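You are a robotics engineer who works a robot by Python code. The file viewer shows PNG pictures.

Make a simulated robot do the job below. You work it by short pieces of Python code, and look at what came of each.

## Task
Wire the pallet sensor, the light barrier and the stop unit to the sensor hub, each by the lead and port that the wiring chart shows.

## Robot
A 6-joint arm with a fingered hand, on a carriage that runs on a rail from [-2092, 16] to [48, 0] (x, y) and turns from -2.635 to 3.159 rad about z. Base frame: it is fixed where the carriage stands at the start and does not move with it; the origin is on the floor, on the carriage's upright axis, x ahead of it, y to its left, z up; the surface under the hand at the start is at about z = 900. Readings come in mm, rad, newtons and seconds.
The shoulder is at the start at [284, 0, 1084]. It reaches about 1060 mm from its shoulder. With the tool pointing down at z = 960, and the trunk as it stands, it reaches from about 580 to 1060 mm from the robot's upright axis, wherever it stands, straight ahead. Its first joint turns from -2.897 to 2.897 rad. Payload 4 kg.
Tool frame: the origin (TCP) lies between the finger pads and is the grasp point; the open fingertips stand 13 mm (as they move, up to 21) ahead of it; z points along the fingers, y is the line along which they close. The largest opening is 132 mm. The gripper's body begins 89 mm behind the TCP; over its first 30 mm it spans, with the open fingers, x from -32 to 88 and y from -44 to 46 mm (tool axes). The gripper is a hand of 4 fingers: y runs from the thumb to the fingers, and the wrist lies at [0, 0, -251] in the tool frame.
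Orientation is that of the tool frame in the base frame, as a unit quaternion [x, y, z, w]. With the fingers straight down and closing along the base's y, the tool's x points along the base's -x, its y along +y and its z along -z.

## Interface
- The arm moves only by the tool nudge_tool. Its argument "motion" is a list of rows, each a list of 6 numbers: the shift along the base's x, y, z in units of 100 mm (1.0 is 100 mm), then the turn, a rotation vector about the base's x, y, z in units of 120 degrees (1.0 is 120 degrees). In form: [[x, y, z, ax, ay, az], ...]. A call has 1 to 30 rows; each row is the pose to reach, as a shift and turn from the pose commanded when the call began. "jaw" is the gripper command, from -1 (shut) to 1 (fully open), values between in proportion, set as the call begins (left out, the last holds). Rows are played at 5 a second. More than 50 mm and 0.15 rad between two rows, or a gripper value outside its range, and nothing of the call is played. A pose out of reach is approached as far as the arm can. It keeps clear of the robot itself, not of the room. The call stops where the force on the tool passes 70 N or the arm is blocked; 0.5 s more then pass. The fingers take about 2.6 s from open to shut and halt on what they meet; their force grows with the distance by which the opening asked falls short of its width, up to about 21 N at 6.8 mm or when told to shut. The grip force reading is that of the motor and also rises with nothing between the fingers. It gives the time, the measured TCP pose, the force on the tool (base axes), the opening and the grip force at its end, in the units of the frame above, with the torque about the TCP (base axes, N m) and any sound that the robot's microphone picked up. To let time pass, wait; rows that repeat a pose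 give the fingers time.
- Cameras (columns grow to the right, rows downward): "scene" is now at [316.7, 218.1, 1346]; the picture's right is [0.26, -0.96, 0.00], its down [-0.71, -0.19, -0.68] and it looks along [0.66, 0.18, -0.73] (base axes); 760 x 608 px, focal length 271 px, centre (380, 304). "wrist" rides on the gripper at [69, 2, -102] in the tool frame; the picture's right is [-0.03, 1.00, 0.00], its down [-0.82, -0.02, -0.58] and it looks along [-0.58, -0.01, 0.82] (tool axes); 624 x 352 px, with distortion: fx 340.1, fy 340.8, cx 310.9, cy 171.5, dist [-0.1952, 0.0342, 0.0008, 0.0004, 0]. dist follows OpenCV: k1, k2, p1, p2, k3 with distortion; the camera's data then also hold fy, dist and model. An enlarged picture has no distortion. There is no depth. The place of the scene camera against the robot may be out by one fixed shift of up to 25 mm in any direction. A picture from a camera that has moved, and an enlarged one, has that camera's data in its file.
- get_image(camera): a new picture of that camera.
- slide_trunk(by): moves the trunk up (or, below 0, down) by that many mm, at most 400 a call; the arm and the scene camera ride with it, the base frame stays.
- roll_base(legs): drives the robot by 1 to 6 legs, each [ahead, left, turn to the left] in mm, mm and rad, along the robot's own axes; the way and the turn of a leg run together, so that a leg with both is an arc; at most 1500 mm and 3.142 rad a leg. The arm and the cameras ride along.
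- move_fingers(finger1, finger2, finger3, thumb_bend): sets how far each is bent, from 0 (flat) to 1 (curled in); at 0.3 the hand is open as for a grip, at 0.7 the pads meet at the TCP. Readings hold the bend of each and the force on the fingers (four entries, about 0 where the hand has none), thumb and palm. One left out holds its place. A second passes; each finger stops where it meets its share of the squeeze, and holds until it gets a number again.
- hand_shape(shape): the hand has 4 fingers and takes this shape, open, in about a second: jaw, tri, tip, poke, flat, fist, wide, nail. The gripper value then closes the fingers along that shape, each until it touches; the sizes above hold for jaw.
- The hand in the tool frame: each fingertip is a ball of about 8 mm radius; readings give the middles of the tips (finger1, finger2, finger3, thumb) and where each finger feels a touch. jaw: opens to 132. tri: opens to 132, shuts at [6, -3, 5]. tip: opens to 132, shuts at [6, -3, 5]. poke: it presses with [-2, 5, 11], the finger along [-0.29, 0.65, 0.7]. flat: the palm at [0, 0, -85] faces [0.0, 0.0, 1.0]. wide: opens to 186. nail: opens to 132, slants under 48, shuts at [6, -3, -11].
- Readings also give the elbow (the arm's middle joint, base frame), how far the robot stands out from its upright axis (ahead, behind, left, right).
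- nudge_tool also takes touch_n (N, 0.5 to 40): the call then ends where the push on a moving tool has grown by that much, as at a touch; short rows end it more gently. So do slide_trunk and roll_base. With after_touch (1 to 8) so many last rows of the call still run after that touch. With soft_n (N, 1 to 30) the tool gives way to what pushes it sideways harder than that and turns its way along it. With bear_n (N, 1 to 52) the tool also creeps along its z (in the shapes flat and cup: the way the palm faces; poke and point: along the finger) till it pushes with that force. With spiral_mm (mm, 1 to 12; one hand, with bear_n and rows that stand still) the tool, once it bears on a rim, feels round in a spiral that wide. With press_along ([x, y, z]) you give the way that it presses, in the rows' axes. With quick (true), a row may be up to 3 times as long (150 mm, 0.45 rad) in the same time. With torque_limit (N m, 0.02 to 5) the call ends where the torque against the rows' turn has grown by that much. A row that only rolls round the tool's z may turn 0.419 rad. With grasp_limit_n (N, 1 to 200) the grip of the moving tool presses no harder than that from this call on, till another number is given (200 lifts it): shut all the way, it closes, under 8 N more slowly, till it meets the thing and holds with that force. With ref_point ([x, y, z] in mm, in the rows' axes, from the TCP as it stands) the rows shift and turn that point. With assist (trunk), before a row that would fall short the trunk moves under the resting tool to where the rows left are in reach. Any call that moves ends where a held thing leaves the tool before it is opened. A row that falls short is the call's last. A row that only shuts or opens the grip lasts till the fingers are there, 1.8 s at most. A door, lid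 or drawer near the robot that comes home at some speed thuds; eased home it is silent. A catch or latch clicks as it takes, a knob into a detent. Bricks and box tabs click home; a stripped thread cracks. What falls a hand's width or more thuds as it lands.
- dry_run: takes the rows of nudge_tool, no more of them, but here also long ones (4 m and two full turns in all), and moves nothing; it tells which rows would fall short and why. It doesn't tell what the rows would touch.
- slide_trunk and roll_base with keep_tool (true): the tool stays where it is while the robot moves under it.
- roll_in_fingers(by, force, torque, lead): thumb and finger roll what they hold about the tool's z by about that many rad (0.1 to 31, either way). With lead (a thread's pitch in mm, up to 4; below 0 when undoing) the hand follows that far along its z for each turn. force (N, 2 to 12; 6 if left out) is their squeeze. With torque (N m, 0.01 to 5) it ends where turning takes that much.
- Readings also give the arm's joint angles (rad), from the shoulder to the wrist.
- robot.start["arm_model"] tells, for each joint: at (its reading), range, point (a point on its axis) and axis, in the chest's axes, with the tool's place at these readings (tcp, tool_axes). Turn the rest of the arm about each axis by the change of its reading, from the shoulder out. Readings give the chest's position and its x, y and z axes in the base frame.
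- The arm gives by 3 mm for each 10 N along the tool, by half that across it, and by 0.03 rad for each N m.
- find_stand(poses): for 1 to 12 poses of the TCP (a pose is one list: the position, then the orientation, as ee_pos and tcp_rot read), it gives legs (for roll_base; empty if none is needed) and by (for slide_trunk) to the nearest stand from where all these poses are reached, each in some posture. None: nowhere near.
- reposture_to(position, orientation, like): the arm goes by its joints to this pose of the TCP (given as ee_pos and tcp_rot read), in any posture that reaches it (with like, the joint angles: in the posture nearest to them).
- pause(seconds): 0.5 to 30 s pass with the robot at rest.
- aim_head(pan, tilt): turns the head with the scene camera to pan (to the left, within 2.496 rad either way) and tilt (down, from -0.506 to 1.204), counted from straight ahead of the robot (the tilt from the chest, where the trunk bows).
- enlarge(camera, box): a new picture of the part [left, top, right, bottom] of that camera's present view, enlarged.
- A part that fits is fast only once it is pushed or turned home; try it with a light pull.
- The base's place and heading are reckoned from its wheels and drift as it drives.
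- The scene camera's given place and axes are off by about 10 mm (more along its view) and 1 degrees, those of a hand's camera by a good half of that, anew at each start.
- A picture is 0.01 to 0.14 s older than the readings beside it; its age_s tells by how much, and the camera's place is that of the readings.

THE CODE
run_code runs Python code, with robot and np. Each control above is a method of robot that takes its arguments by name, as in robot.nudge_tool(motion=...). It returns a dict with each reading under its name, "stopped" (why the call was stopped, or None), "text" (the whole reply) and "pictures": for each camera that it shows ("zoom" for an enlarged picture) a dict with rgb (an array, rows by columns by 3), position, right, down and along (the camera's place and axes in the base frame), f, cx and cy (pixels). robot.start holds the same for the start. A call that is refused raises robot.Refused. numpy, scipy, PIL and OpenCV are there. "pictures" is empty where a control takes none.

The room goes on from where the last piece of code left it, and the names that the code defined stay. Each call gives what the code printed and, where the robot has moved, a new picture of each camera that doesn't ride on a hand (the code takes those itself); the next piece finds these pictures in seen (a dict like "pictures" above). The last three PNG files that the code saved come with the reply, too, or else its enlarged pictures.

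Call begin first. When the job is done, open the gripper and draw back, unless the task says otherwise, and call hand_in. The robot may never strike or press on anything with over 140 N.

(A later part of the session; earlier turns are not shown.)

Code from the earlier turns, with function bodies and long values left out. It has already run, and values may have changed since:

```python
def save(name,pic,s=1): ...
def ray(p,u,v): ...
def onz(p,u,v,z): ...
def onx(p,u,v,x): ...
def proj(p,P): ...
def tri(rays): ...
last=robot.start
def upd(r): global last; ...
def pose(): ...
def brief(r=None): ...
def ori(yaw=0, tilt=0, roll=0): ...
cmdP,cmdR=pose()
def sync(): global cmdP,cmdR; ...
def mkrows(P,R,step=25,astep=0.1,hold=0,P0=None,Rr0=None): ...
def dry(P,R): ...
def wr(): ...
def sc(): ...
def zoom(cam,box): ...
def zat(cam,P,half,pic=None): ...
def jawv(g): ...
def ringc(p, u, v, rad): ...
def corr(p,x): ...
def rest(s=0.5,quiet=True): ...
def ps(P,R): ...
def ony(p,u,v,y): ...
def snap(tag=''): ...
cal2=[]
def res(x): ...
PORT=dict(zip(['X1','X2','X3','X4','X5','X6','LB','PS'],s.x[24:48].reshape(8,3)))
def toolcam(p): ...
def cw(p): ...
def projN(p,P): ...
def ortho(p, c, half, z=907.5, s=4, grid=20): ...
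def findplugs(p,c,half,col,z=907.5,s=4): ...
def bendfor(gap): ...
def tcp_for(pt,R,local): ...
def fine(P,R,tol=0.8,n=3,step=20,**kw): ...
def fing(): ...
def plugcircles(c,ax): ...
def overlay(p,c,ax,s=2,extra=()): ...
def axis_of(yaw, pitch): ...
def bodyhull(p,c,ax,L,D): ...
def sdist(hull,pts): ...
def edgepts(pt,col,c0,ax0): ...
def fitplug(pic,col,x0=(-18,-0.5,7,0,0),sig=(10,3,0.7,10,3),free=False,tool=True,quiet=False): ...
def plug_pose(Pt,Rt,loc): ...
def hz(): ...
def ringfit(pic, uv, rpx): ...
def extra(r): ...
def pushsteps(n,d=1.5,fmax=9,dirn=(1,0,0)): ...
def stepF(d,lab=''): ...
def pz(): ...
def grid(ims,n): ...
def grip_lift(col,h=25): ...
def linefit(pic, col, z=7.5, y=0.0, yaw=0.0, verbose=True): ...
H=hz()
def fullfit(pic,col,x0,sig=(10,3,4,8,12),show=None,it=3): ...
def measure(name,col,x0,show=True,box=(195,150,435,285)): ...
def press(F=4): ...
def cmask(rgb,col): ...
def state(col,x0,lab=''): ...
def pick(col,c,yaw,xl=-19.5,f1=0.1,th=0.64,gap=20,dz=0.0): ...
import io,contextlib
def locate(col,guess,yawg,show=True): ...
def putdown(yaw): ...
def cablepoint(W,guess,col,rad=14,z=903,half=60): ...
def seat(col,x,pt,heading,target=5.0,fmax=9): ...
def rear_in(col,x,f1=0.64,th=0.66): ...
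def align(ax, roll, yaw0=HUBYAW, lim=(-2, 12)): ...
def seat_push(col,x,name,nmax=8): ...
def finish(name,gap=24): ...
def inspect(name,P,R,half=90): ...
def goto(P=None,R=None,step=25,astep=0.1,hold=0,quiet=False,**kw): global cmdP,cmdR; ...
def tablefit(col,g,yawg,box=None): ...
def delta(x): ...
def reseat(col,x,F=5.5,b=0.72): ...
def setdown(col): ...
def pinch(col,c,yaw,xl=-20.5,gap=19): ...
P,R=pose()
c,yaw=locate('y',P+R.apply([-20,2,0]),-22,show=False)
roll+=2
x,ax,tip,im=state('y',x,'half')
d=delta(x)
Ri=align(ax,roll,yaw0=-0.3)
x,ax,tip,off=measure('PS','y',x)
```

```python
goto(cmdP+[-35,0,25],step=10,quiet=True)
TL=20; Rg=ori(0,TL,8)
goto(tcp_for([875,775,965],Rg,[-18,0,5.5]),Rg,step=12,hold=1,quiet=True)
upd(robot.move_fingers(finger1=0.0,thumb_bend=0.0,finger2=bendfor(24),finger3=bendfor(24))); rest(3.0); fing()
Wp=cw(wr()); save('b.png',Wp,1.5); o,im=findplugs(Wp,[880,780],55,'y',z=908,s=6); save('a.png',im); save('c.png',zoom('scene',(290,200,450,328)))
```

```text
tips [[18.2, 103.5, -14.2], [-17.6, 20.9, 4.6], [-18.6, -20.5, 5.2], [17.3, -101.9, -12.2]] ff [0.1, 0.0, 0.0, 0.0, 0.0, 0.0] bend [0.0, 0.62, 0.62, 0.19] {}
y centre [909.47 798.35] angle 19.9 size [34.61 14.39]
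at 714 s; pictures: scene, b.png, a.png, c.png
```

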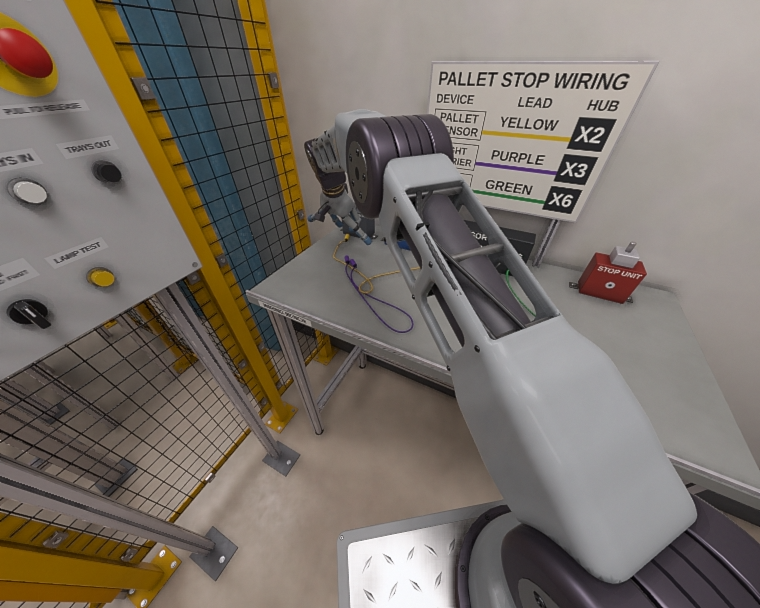

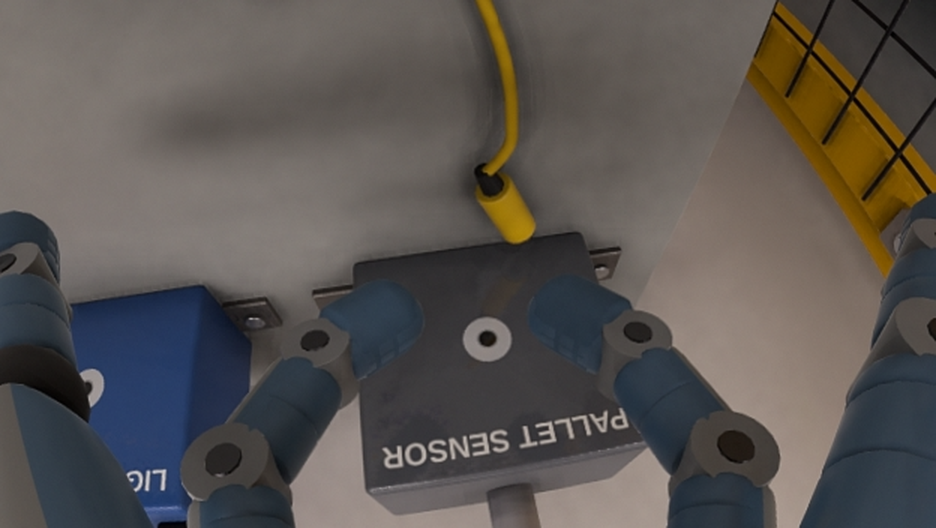

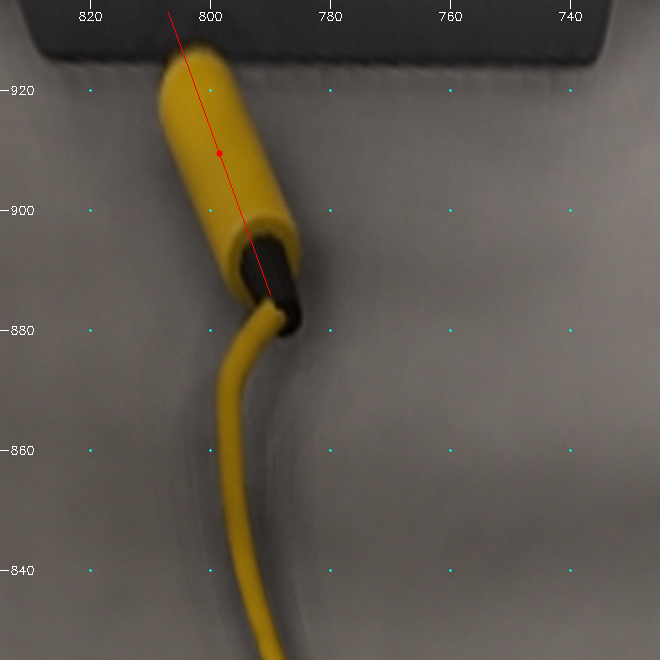

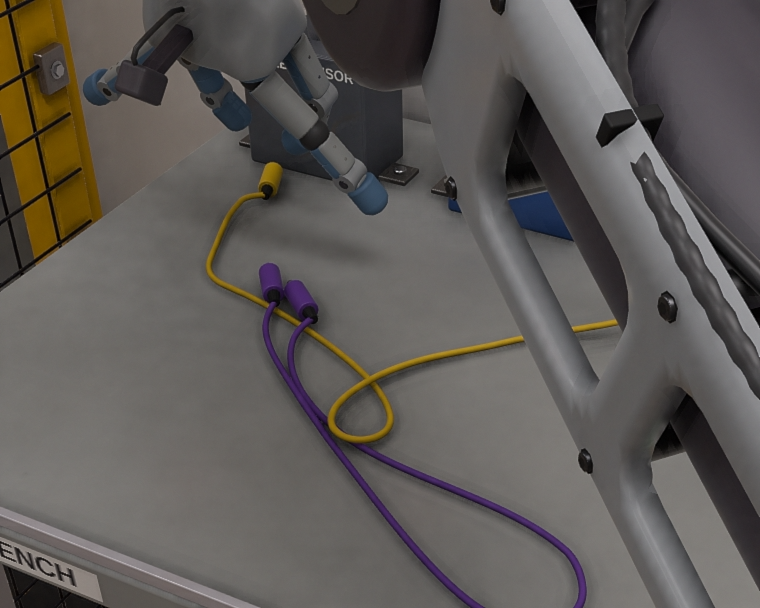

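```python
c,yaw,x,im=tablefit('y',[904,796],20); save('b.png',im)
Rg=ori(yaw,TL); h=np.array([np.cos(np.radians(yaw)),np.sin(np.radians(yaw)),0]); BK=3
t=dry(tcp_for(c-BK*h+[0,0,-3],Rg,[-18,0,5.5]),Rg); print(t); assert 'every' in t
goto(tcp_for(c-(BK+8)*h+[0,0,40],Rg,[-18,0,5.5]),Rg,step=10,quiet=True)
upd(robot.move_fingers(finger1=0.0,thumb_bend=0.0,finger2=bendfor(21),finger3=bendfor(21)))
fine(tcp_for(c-BK*h+[0,0,11],Rg,[-18,0,5.5]),Rg,step=8); rest(0.5)
c,yaw2,x,im=tablefit('y',c,yaw); P,R=pose(); d=(c-BK*h)-(P+R.apply([-18,0,5.5])); d[2]=0; print(d)
if 0.8<np.linalg.norm(d)<5: goto(cmdP+d,hold=2,quiet=True)
goto(cmdP+[0,0,-15],step=1,touch_n=2.5); fing()
c,yaw2,x,im=tablefit('y',c,yaw); save('a.png',im); P,R=pose(); print('pinch',P+R.apply([-18,0,5.5]))
```

```text
full [-25.46  13.39  72.85  24.29  21.4 ] n 60 med 0.22 tip [-45.11  22.26  81.3 ]
plug [904.64 796.79 906.09] on table [902.29 796.31 908.  ] heading 22.420850060955015
every row is in reach
fingertips at the last pose, as now bent (base frame): [[823.0, 876.0, 911.0], [892.0, 815.0, 905.0], [908.0, 776.0, 905.0], [902.0, 686.0, 909.0]]
t 719.7 pos [882.8, 788.8, 917.5] q [-0.191, 0.966, 0.032, 0.171] F [0.5, 0.1, 0.5] T [-0.01, -0.01, 0.0] gap 188.0 gf 0.1 stop None
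full [-18.25  -0.37  17.81   0.16  19.81] n 60 med 0.24 tip [-40.03  -0.31  25.65]
plug [904.46 797.36 907.22] on table [903.27 796.87 908.  ] heading 22.487560454012172
[ 0.32 -0.32  0.  ]
t 723.2 pos [882.9, 788.0, 910.4] q [-0.191, 0.966, 0.032, 0.171] F [0.5, -0.2, 0.7] T [0.0, -0.05, 0.0] gap 188.0 gf 0.4 stop stopped in row 13: the force on the tool changed by as much as was asked; the commanded pose now lies on the row's line, as far along as the tool got
tips [[18.2, 103.5, -14.2], [-16.9, 20.3, 5.4], [-19.1, -19.1, 5.1], [17.8, -98.0, -9.4]] ff [0.0, 0.9, 0.0, 0.0, 0.0, 0.0] bend [0.0, 0.63, 0.63, 0.31] {'touch': [None, [-13.7, 18.9, 14.7], None, None]}
full [-20.86  -0.01   9.04   0.17  19.87] n 60 med 0.21 tip [-42.64   0.05  16.9 ]
plug [903.9  796.61 909.06] on table [905.74 797.36 908.  ] heading 22.49042701978442
pinch [900.28 795.15 911.4 ]
at 723 s; pictures: scene, b.png, a.png
```

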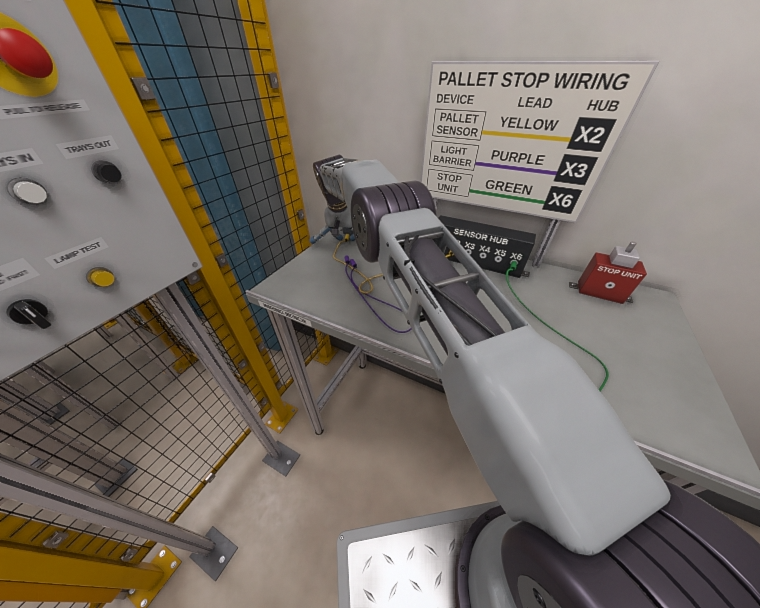

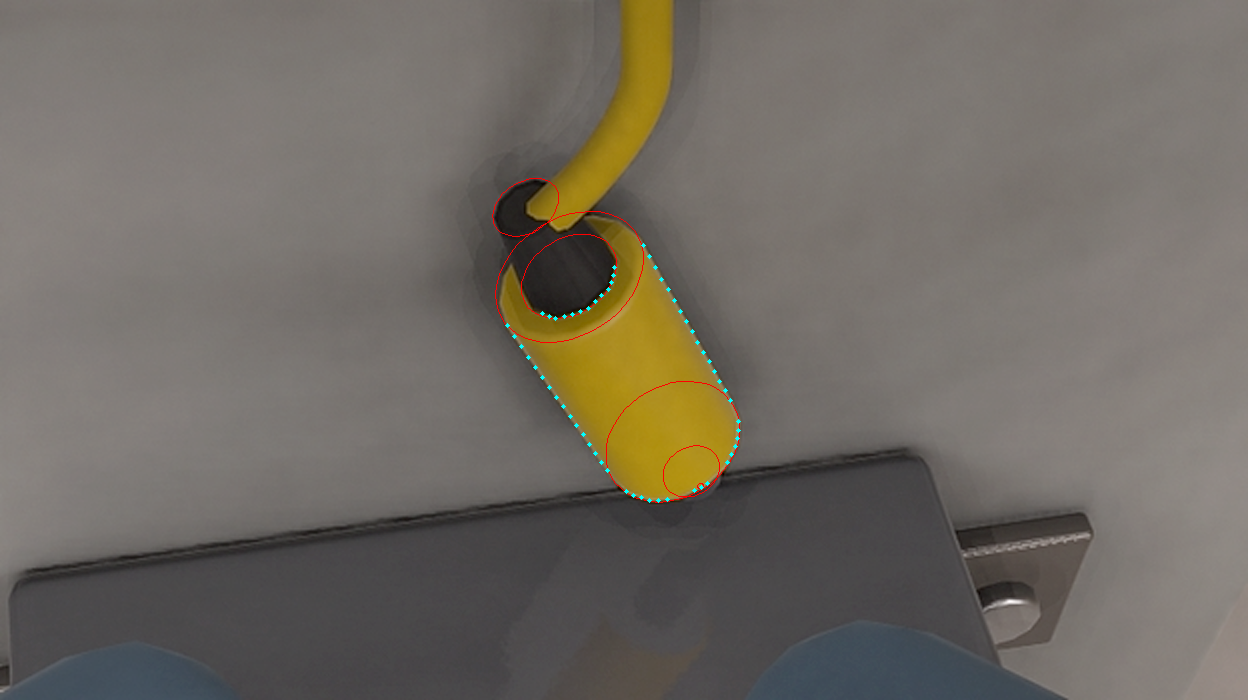

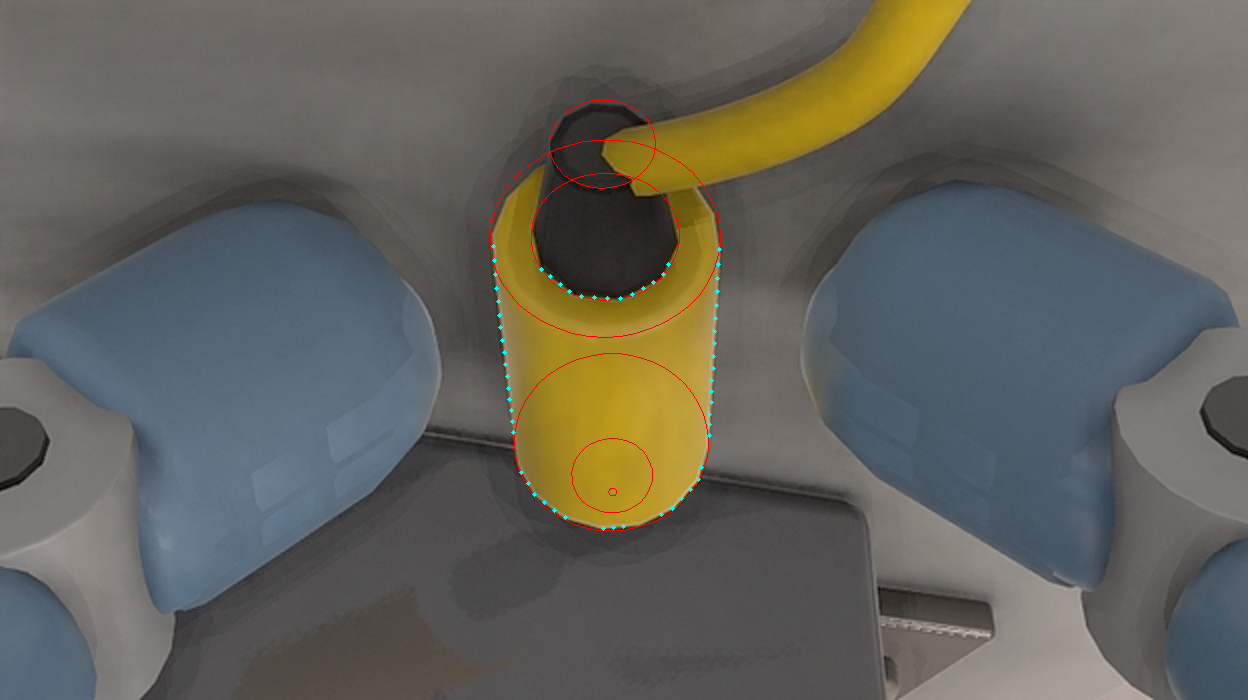

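```python
goto(cmdP+[0,0,0.4],hold=1,quiet=True)
upd(robot.move_fingers(finger2=0.71,finger3=0.71)); x,ax,tip,im=state('y',x,'closed'); delta(x)
Rg=ori(-8,TL)
goto(cmdP+[-4,-2,8],step=4,quiet=True)
goto(tcp_for([872,700,917],Rg,x[:3]),Rg,step=12,quiet=True); x,ax,tip,im=state('y',x,'moved'); delta(x)
goto(cmdP+[0,0,-14],step=1.2,touch_n=2.5,quiet=True)
upd(robot.move_fingers(finger2=bendfor(26),finger3=bendfor(26)))
goto(cmdP+[0,0,40],step=8,quiet=True)
goto(tcp_for([870,700,950],ori(-18),[-18,0,5]),ori(-18),step=10,hold=1,quiet=True)
upd(robot.move_fingers(finger1=0.1,thumb_bend=0.3)); 
for i in range(3): upd(robot.move_fingers(thumb_bend=0.65))
c,yaw=locate('y',[870,700],-18); save('b.png',wr(),1.5)
```

```text
closed t 724.9 ff [0.1, 5.0, 8.4, 0.0] tips [[-17.8, 9.6, 6.5], [-17.5, -13.9, 7.3]] touch [None, [-17.9, 4.9, 8.2], [-15.3, -10.2, 12.1], None] full [-22.7   -0.83  13.03   1.42  19.08] n 30 med 0.35 tip [-44.57  -0.29  20.6 ]
   delta 4.1 ahead 6.8
moved t 728.0 ff [0.1, 4.9, 5.4, 0.0] tips [[-17.7, 6.9, 5.0], [-17.0, -16.2, 8.4]] touch [None, [-18.1, 2.5, 8.2], [-17.8, -11.4, 8.7], None] full [-22.05  -3.43  13.11   4.01  19.28] n 37 med 0.28 tip [-43.84  -1.9   20.76]
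   delta 4.5 ahead 6.6
fit [-16.15   2.18  47.67  -8.2   -0.11] rms px 0.89 tip [-39.06  -1.12  47.62]
plug at [869.84 701.81 908.  ] heading -26.14232652779818
at 740 s; pictures: scene, a.png, b.png
```

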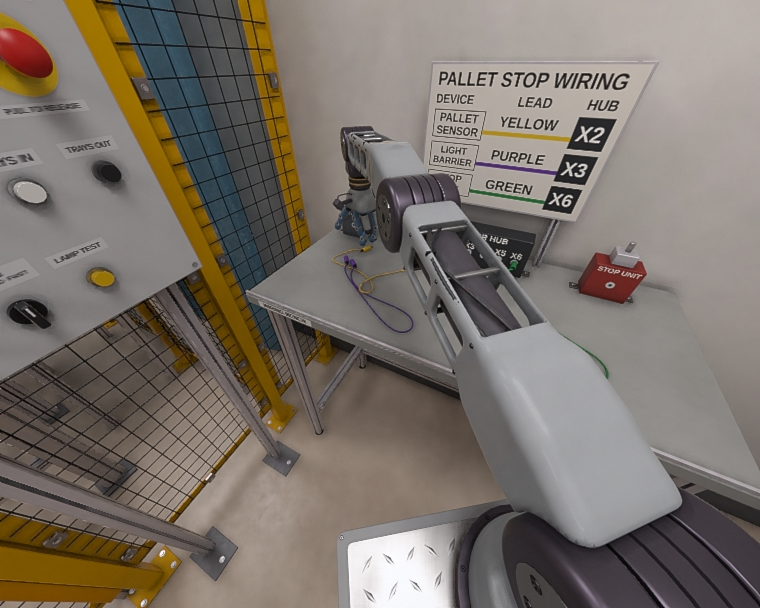

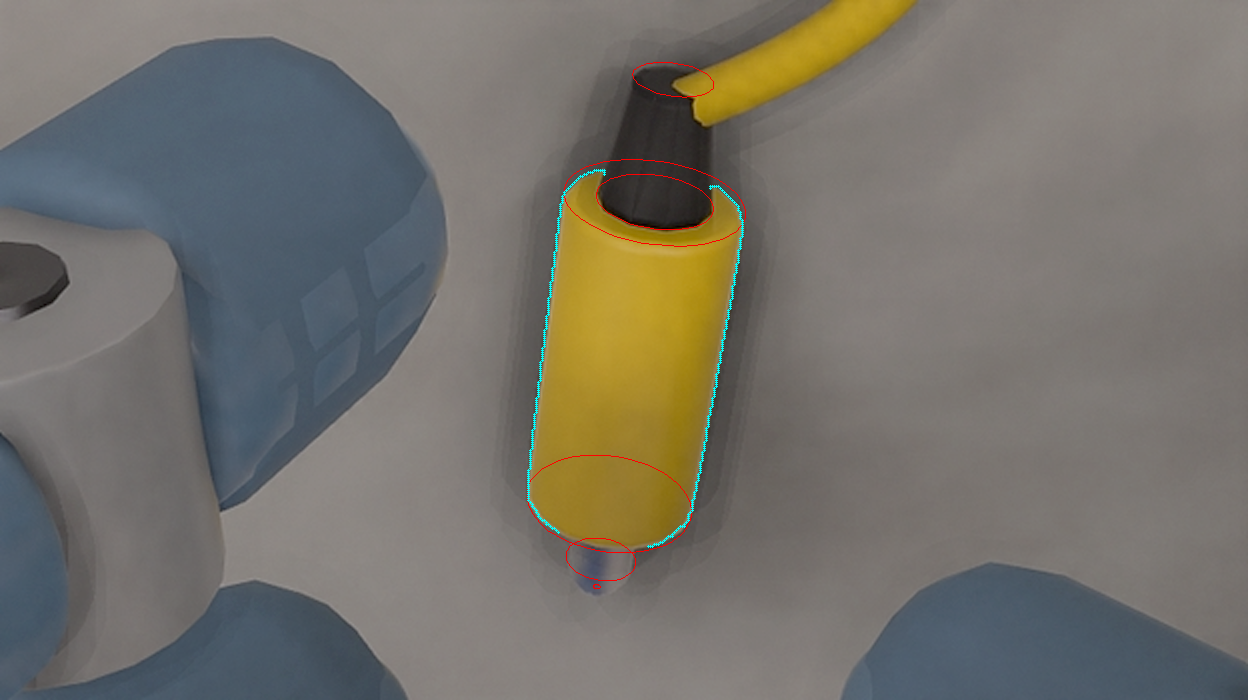

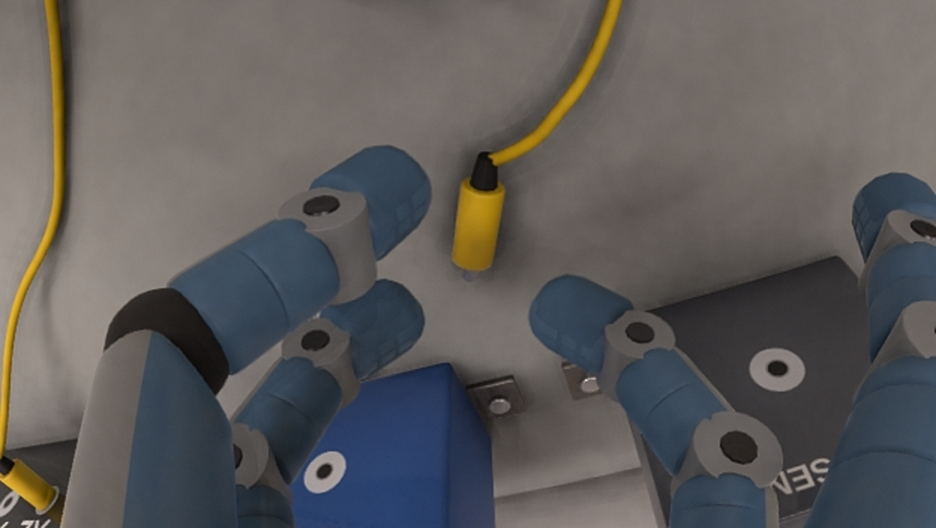

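```python
def jawpick(col,c,yaw,tilt=-7,ahead=3.0,gap=20,limit=7):
    Rg=ori(yaw,tilt); h=np.array([np.cos(np.radians(yaw)),np.sin(np.radians(yaw)),0]); c=np.array([c[0],c[1],908.0]); PN=[-18,0,5.5]
    t=dry(tcp_for(c-ahead*h+[0,0,-3],Rg,PN),Rg); assert 'every' in t,t
    goto(tcp_for(c-ahead*h+[0,0,35],Rg,PN),Rg,step=12,quiet=True,hold=1,jaw=jawv(gap),grasp_limit_n=200)
    for i in range(4):
        if max(abs(t[1]) for t in last['fingertips'])<gap/2+11: break
        rest(1.0)
    fine(tcp_for(c-ahead*h+[0,0,11],Rg,PN),Rg,step=8); rest(0.5)
    for i in range(3):
        c2,yaw2,x,im=tablefit(col,c,yaw); P,R=pose(); pc=R.apply(x[:3]-PN)
        d=pc-ahead*h; d[2]=0; print('d',d)
        if np.linalg.norm(d)<0.9 or np.linalg.norm(d)>7: break
        goto(cmdP+d,hold=2,quiet=True)
    goto(cmdP+[0,0,-15],step=1,touch_n=2.5,quiet=True); fing()
    c2,yaw2,x,im=tablefit(col,c,yaw); save('a.png',im); return x
x=jawpick('y',c,yaw)
```

```text
Traceback (most recent call last):
  File "code78", line 16, in <module>
    x=jawpick('y',c,yaw)
  File "code78", line 3, in jawpick
    t=dry(tcp_for(c-ahead*h+[0,0,-3],Rg,PN),Rg); assert 'every' in t,t
                                                        ^^^^^^^^^^^^
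AssertionError: would fall short: row 1 (row 1: the arm is stretched; short by 20.0 mm and 0.087 rad; the last pose is in reach with the trunk moved by -50.0 mm; with assist the robot looks for a place from which the rows are in reach)
fingertips at the last pose, as now bent (base frame): [[879.0, 801.0, 921.0], [877.0, 721.0, 906.0], [859.0, 683.0, 906.0], [829.0, 702.0, 910.0]]
at 740 s; pictures: scene
```

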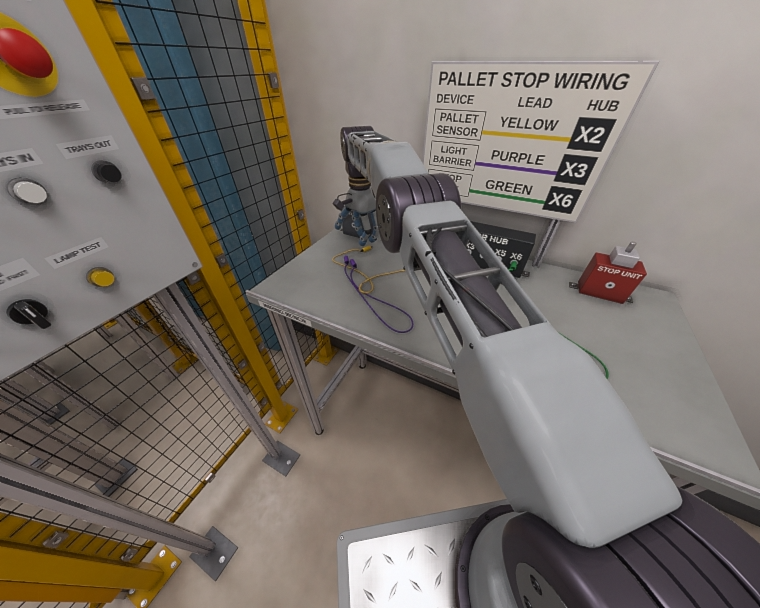

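```python
goto(cmdP+[-30,-20,50],step=15,quiet=True)
r=upd(robot.slide_trunk(by=-60,keep_tool=True,touch_n=10)); print(r['text']); sync()
Rg=ori(yaw,-7); print(dry(tcp_for([867,703,905],Rg,[-18,0,5.5]),Rg).split('\n')[0])
for roll in (0,10,20,25,30):
    Ri=ori(0,-3,roll); print(roll,dry(tcp_for(PORT['PS']+[20,0,0],Ri,[-44,0,6]),Ri).split('\n')[0])
```

```text
clock: 745.3
ee_pos: [823.4, 683.9, 1006.0]
tcp_rot: [0.156, 0.988, 0.0, 0.0]
ft_force: [0.2, -0.8, -0.3]
wrist_torque: [-0.02, 0.02, 0.0]
finger_gap: 96.3
grasp_force: 0.0
shape: fingers
bend: [0.11, 0.62, 0.62, 0.64]
finger forces: [0.1, 0.1, 0.0, 0.0, 0.1, 0.1]
fingertips: [[18.1, 94.0, -6.3], [-18.0, 20.3, 4.4], [-18.9, -21.2, 5.4], [18.0, -17.3, 5.2]]
joint angles: [-0.148, 0.902, 0.0, 0.778, 0.0, 1.461, -0.496]
elbow: [554.2, 423.4, 1258.2]
trunk travel left (down, up): [-340.0, 288.0]
robot x, y, heading: [46.5, 0.3, 0.616]
stands out: [1108.0, 1999.0, 1487.0, 244.0]
chest position: [293.5, 174.3, 1027.2]
chest axes: [[0.8167, 0.5771, 0.0], [-0.5771, 0.8167, 0.0], [0.0, 0.0, 1.0]]
head pan, tilt: [-0.152, 0.75]
every row is in reach
0 would fall short: row 1 (row 1: the arm is stretched; short by 100.0 mm and 0.227 rad; no clear posture reaches the last pose from here; with assist the robot looks for a place from which the rows are in reach)
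10 would fall short: row 1 (row 1: the arm is stretched; short by 85.0 mm and 0.227 rad; no clear posture reaches the last pose from here; it does with the tool turned by [0.367, -0.367, -0.087] rad about the base axes; with assist the robot looks for a place from which the rows are in reach)
20 would fall short: row 1 (row 1: the arm is stretched; short by 55.0 mm and 0.192 rad; no clear posture reaches the last pose from here; it does with the tool turned by [0.367, -0.349, -0.14] rad about the base axes; with assist the robot looks for a place from which the rows are in reach)
25 would fall short: row 1 (row 1: the arm is stretched; short by 29.0 mm and 0.105 rad; no clear posture reaches the last pose from here; it does with the tool turned by [0.524, 0.017, -0.017] rad about the base axes; with assist the robot looks for a place from which the rows are in reach)
30 every row is in reach
at 745 s; pictures: scene
```

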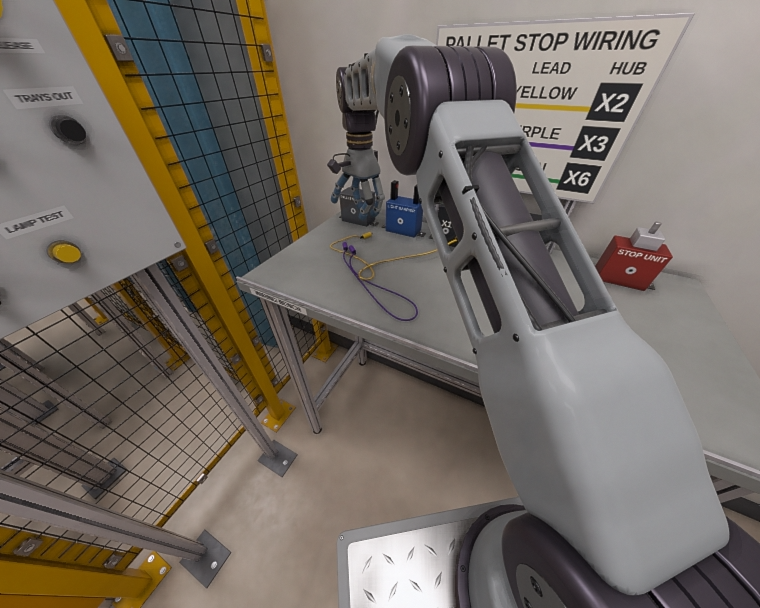

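```python
x=jawpick('y',c,yaw); save('b.png',wr(),1.5)
```

```text
t 751.5 pos [852.3, 709.7, 926.6] q [0.227, 0.972, 0.012, -0.059] F [-0.1, -0.1, 0.2] T [0.0, -0.03, -0.03] gap 19.4 gf 0.1 stop None
full [-23.92   0.93  16.49   0.08  -6.88] n 60 med 0.19 tip [-46.91   0.96  13.72]
plug [872.2  700.84 907.55] on table [871.93 700.97 908.  ] heading -26.20225418823694
d [1.79 0.1  0.  ]
full [-22.08  -0.01  17.03   0.04  -6.99] n 58 med 0.17 tip [-45.05   0.01  14.21]
plug [870.18 700.64 906.64] on table [869.38 701.03 908.  ] heading -26.239092068423744
d [-0.33  0.1   0.  ]
tips [[17.7, 17.9, 5.8], [-18.1, 17.7, 5.6], [-17.9, -17.4, 5.4], [18.6, -17.3, 5.6]] ff [0.1, 0.0, 0.1, 0.0, 0.1, 0.1] bend [0.64, 0.64, 0.64, 0.64] {}
full [-21.39   1.39   7.04   2.72  -6.84] n 59 med 0.23 tip [-44.35   2.48   4.29]
plug [873.28 702.19 907.03] on table [872.65 702.49 908.  ] heading -23.573130436574864
at 756 s; pictures: scene, a.png, b.png
```

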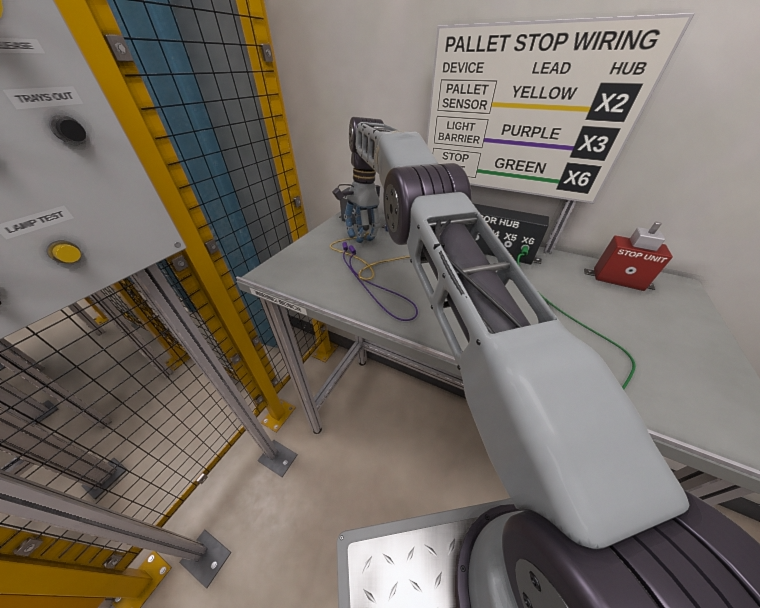

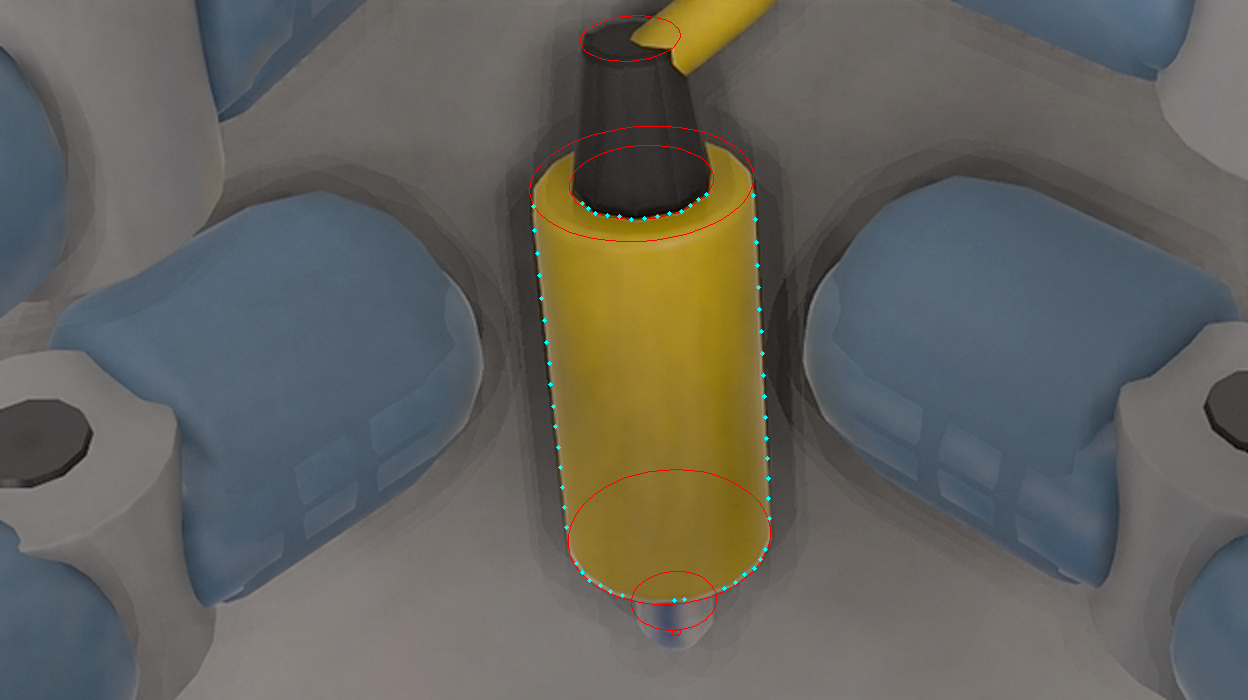

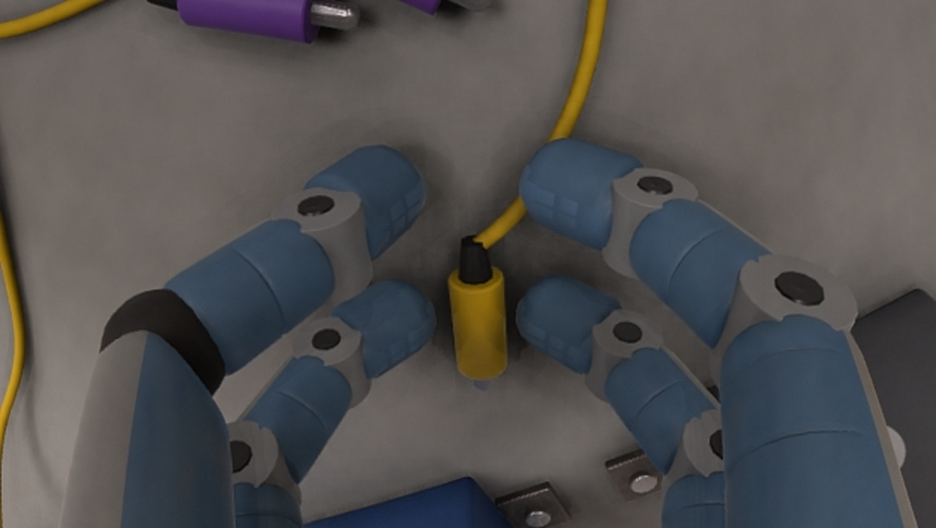

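```python
goto(jaw=-1,hold=5,grasp_limit_n=7,quiet=True); x,ax,tip,im=state('y',x,'shut'); delta(x)
goto(cmdP+[0,0,12],step=4,hold=1,quiet=True); x,ax,tip,im=state('y',x,'lifted'); delta(x)
goto([850,725,935],ori(-8,-3,25),step=10,astep=0.08,quiet=True); x,ax,tip,im=state('y',x,'rolled'); delta(x)
rest(2); x,ax,tip,im=state('y',x,'wait'); delta(x); save('a.png',im)
```

```text
shut t 757.5 ff [0.0, 6.2, 7.0, 0.0] tips [[-17.8, 12.3, 5.2], [-17.8, -12.9, 5.2]] touch [None, [-20.4, 7.2, 5.6], [-17.5, -7.7, 6.9], None] full [-20.58   0.82   7.78  18.88  -5.16] n 38 med 0.33 tip [-42.39   8.28   5.7 ]
   delta 2.8 ahead 2.7
lifted t 758.6 ff [0.1, 5.7, 5.5, 0.0] tips [[-17.8, 12.3, 5.2], [-17.8, -12.9, 5.2]] touch [None, [-20.6, 7.4, 6.1], [-16.8, -7.3, 7.6], None] full [-20.     0.68   7.58  16.63  -6.2 ] n 42 med 0.17 tip [-42.05   7.27   5.07]
   delta 2.6 ahead 2.1
rolled t 760.4 ff [0.0, 5.5, 5.6, 0.1] tips [[-17.8, 12.3, 5.2], [-17.8, -12.9, 5.2]] touch [None, [-19.9, 7.2, 5.8], [-17.0, -7.6, 7.9], None] full [-20.74   0.77   8.46  15.5   -6.77] n 40 med 0.2 tip [-42.89   6.92   5.73]
   delta 3.6 ahead 2.7
wait t 762.6 ff [0.1, 5.5, 5.6, 0.1] tips [[-17.8, 12.3, 5.2], [-17.8, -12.9, 5.2]] touch [None, [-19.8, 7.4, 5.4], [-17.1, -7.4, 7.3], None] full [-20.84   0.8    8.55  15.52  -6.87] n 40 med 0.24 tip [-42.98   6.95   5.78]
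   delta 3.7 ahead 2.8
at 763 s; pictures: scene, a.png
```

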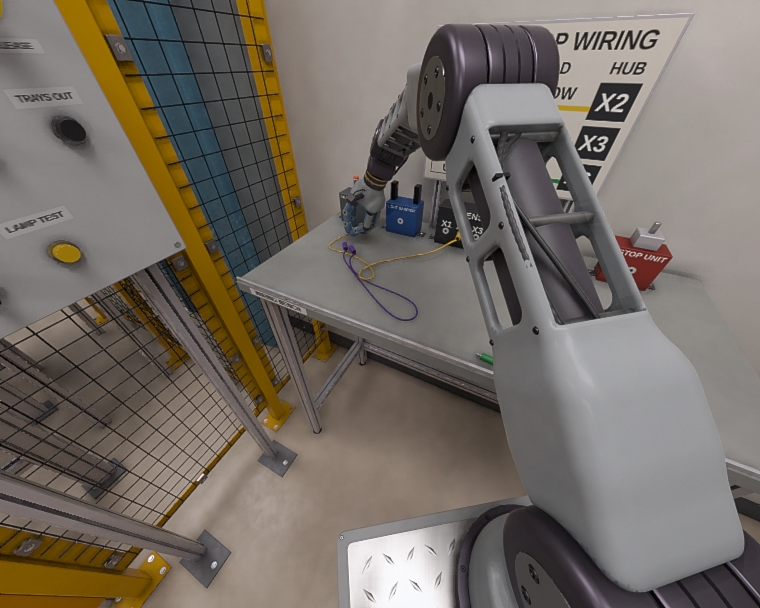

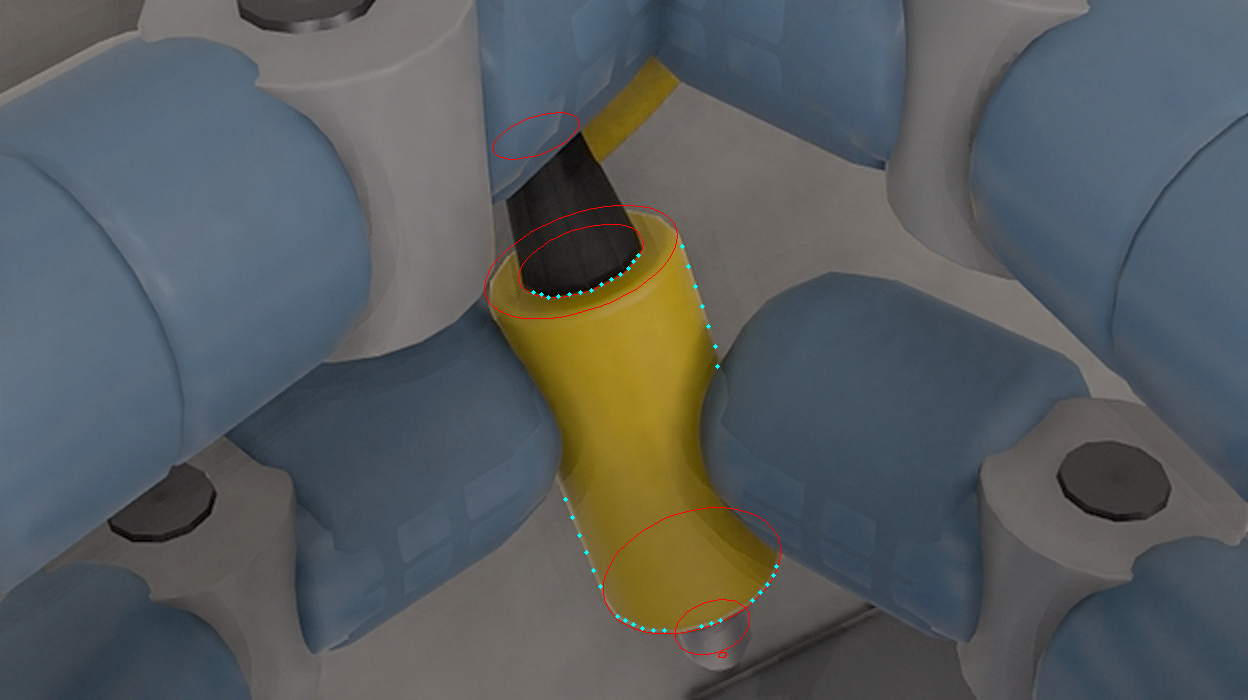

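```python
goto([850,705,925],ori(-22,-7,0),step=10,astep=0.08,quiet=True)
goto(cmdP+[0,0,-14],step=1,touch_n=2.5,quiet=True)
goto(jaw=jawv(26),hold=5,grasp_limit_n=200,quiet=True); goto(cmdP+[0,0,30],step=8,quiet=True)
goto([860,700,1060],ori(0,5,20),step=15,hold=1,jaw=1,quiet=True); rest(1.5); E1=cw(wr())
goto([850,690,1010],ori(0,30,5),step=15,hold=1,quiet=True); rest(0.5); E2=cw(wr())
save('a.png',E1,2); save('b.png',E2,2)
print(onx(cw(cal2[6]),370,273,932),onx(cw(cal2[7]),297,325,932),onx(cw(cal2[5]),253,311,931.3),onx(cw(cal2[5]),419,309,931.3))
```

```text
[ 932.    722.25 1000.15] [ 932.    727.06 1010.17] [931.3  571.79 994.89] [931.3  666.67 996.89]
at 776 s; pictures: scene, a.png, b.png
```

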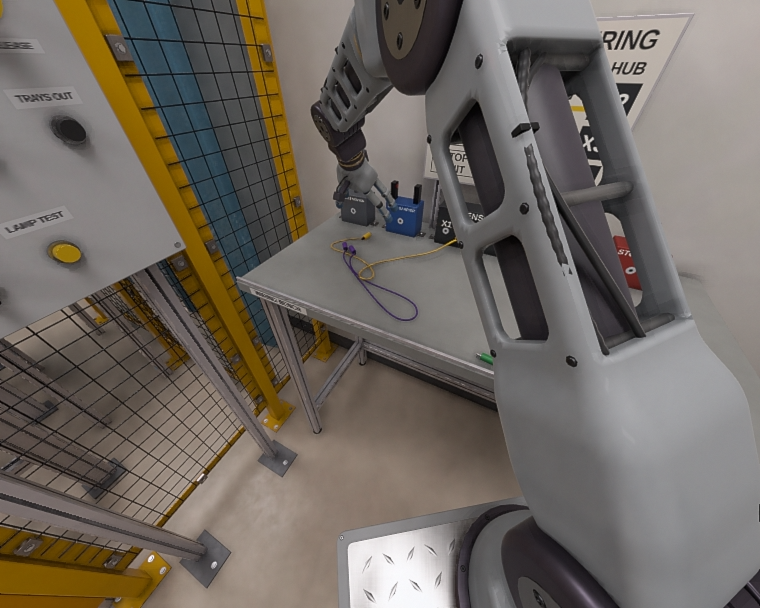

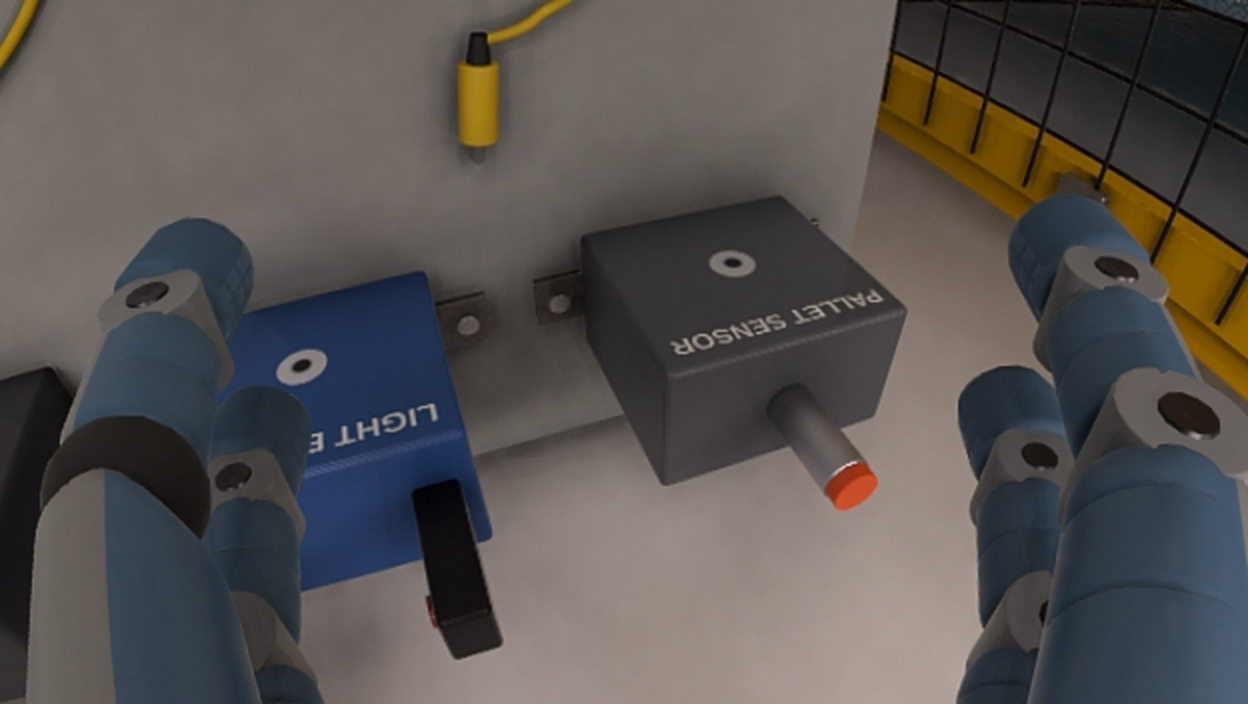

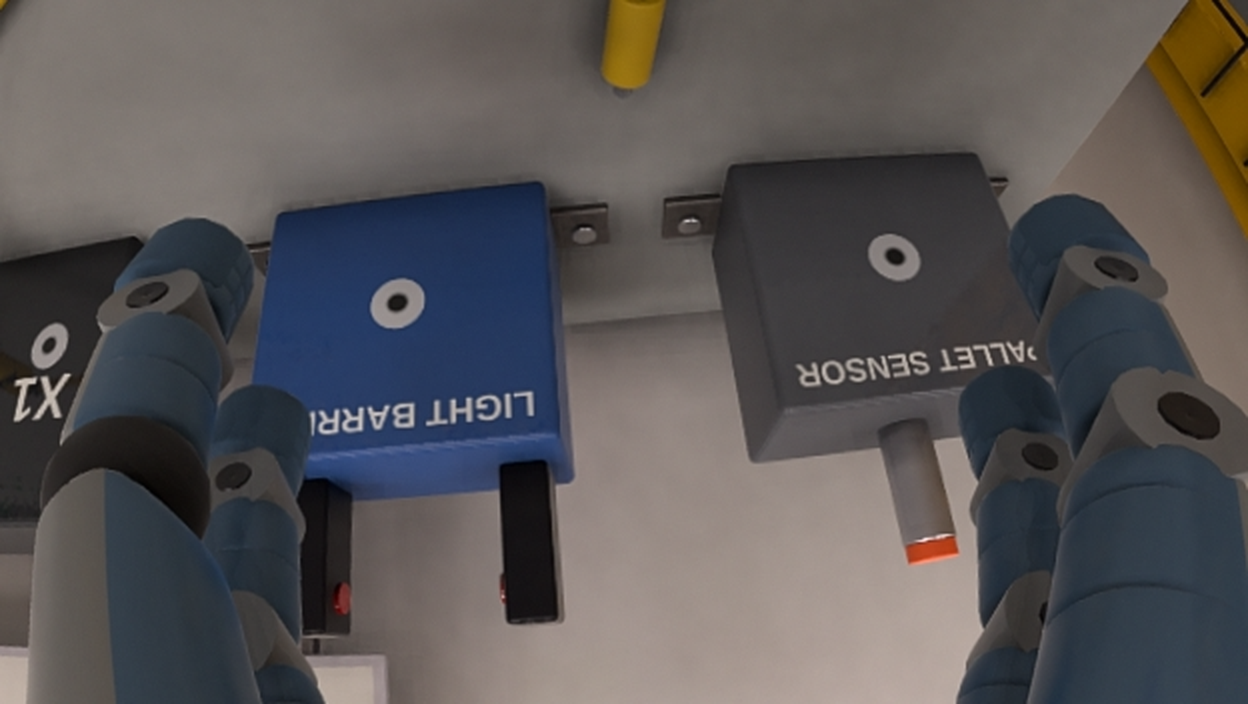

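```python
def t2(a,b): return tri([ray(E1,a[0]/2-.25,a[1]/2-.25),ray(E2,b[0]/2-.25,b[1]/2-.25)])
print('PS front corner',t2((668,374),(779,412)),onx(E1,334,187,932),onx(E2,389.5,206,932))
print('PS back corner',t2((666,484),(753,461)))
print('post top',t2((441,622),(506,620)),t2((494,612),(556,618)))
print('LB corner',t2((464,430),(558,433)))
print('port',t2((732,263),(894,257)),t2((301,366),(397,303)))
for roll in (22,26,30,34):
    Ri=ori(0,0,roll); e=np.array([938,736,996.]); print(roll,dry(tcp_for(e,Ri,[-18,0,11]),Ri).split('\n')[0][:90])
```

```text
PS front corner (array([934.41, 734.4 , 994.34]), [1.5, 1.5]) [932.   734.99 997.08] [932.   732.34 994.95]
PS back corner (array([993.85, 735.79, 993.73]), [1.0, 1.0])
post top (array([ 953.11,  647.04, 1043.65]), [1.2, 1.2]) (array([ 955.34,  661.67, 1044.25]), [1.2, 1.2])
LB corner (array([935.55, 667.85, 992.81]), [0.8, 0.8])
port (array([935.02, 784.62, 944.76]), [0.8, 0.8]) (array([932.98, 618.28, 944.75]), [0.5, 0.5])
22 every row is in reach
26 every row is in reach
30 every row is in reach
34 every row is in reach
at 776 s; pictures: scene
```

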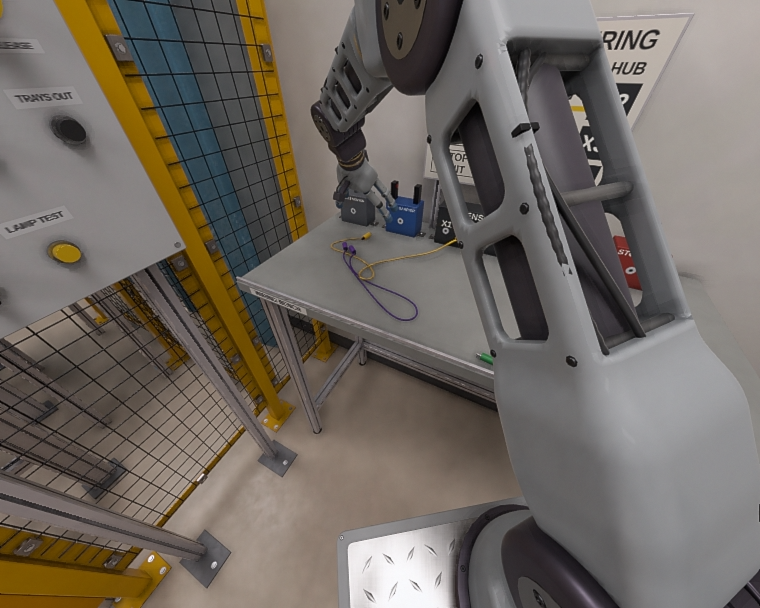

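```python
PORT['PS']=np.array([933.5,783.5,945.6]); PORT['LB']=np.array([931.9,618.2,945.3])
with contextlib.redirect_stdout(io.StringIO()): o,im=findplugs(E1,[870,700],50,'y',z=908)
print(o); cc,ang,_=o[0]; ang=(ang+90)%180-90
goto(tcp_for([cc[0]-8,cc[1],960],ori(ang),[-20,0,5]),ori(ang),step=15,jaw=jawv(22),hold=6,quiet=True)
upd(robot.move_fingers(finger1=0.1,thumb_bend=0.65)); rest(2.5)
c,yaw=locate('y',cc,ang,show=False)
x,ax,tip,d=pinch('y',c,yaw,xl=-21)
x,ax,tip,im=rear_in('y',x,f1=0.65,th=0.66); delta(x)
goto(jaw=-1,hold=2,grasp_limit_n=4.5,quiet=True); x,ax,tip,im=state('y',x,'jaw'); delta(x); save('a.png',im)
```

```text
[(array([868.27, 700.12]), np.float64(172.5377721991112), array([30.89, 14.76]))]
fit [-24.45   2.11  57.3   -0.64   0.23] rms px 0.72 tip [-47.6    1.85  57.39]
plug at [866.55 700.1  908.  ] heading -7.86910175045643
t 788.0 pos [844.8, 703.5, 924.0] q [0.068, 0.998, -0.002, 0.002] F [0.6, 0.2, -0.1] T [-0.01, 0.01, 0.02] gap 96.4 gf 0.0 stop None
down t 790.9 ff [0.1, 0.2, 0.0, 0.0] tips [[-18.1, 18.6, 4.9], [-17.8, -16.8, 5.0]] touch None full [-22.13  -1.43   7.3    0.01   0.41] n 60 med 0.19 tip [-45.28  -1.42   7.47]
down t 794.0 ff [0.0, 0.0, 0.1, 0.0] tips [[-18.0, 16.9, 5.1], [-17.9, -16.4, 4.7]] touch [None, None, None, [21.3, -18.1, 14.5]] full [-21.05   0.3    7.08  -0.04   0.51] n 60 med 0.21 tip [-44.2    0.28   7.29]
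[0.0, 0.0, 0.1, 0.0, 0.5, 0.1] [845.2, 702.5, 914.4]
closed t 795.2 ff [0.0, 5.3, 5.4, 0.0] tips [[-18.4, 12.7, 5.0], [-18.6, -13.1, 6.5]] touch [None, [-18.2, 6.7, 7.2], [-18.5, -6.9, 7.2], None] full [-21.26   0.53   7.7   -0.02   0.38] n 47 med 0.25 tip [-44.41   0.52   7.86]
   delta 1.9 ahead 2.8
lifted t 796.2 ff [0.0, 4.9, 5.0, 0.0] tips [[-18.4, 12.7, 5.0], [-18.6, -13.1, 6.5]] touch [None, [-18.8, 6.7, 7.1], [-18.6, -7.1, 7.5], None] full [-21.3    0.56   7.98  -0.06   0.41] n 47 med 0.24 tip [-44.45   0.53   8.15]
   delta 2.2 ahead 2.8
rear in t 799.2 ff [0.0, 4.9, 5.0, 0.0] tips [[-18.4, 12.7, 5.0], [-18.6, -13.1, 6.5]] touch [None, [-17.9, 7.7, 7.2], [-17.8, -6.8, 7.4], None] full [-21.28   0.55   8.01  -0.05   0.46] n 46 med 0.23 tip [-44.43   0.53   8.19]
   delta 2.2 ahead 2.8
jaw t 800.4 ff [0.1, 4.3, 4.1, 0.0] tips [[-18.4, 12.7, 5.0], [-18.2, -13.1, 5.5]] touch [None, [-18.2, 6.9, 7.1], [-17.4, -7.4, 7.6], None] full [-21.19   0.59   8.24  -0.06   1.15] n 45 med 0.25 tip [-44.33   0.56   8.71]
   delta 2.9 ahead 2.9
at 800 s; pictures: scene, a.png
```

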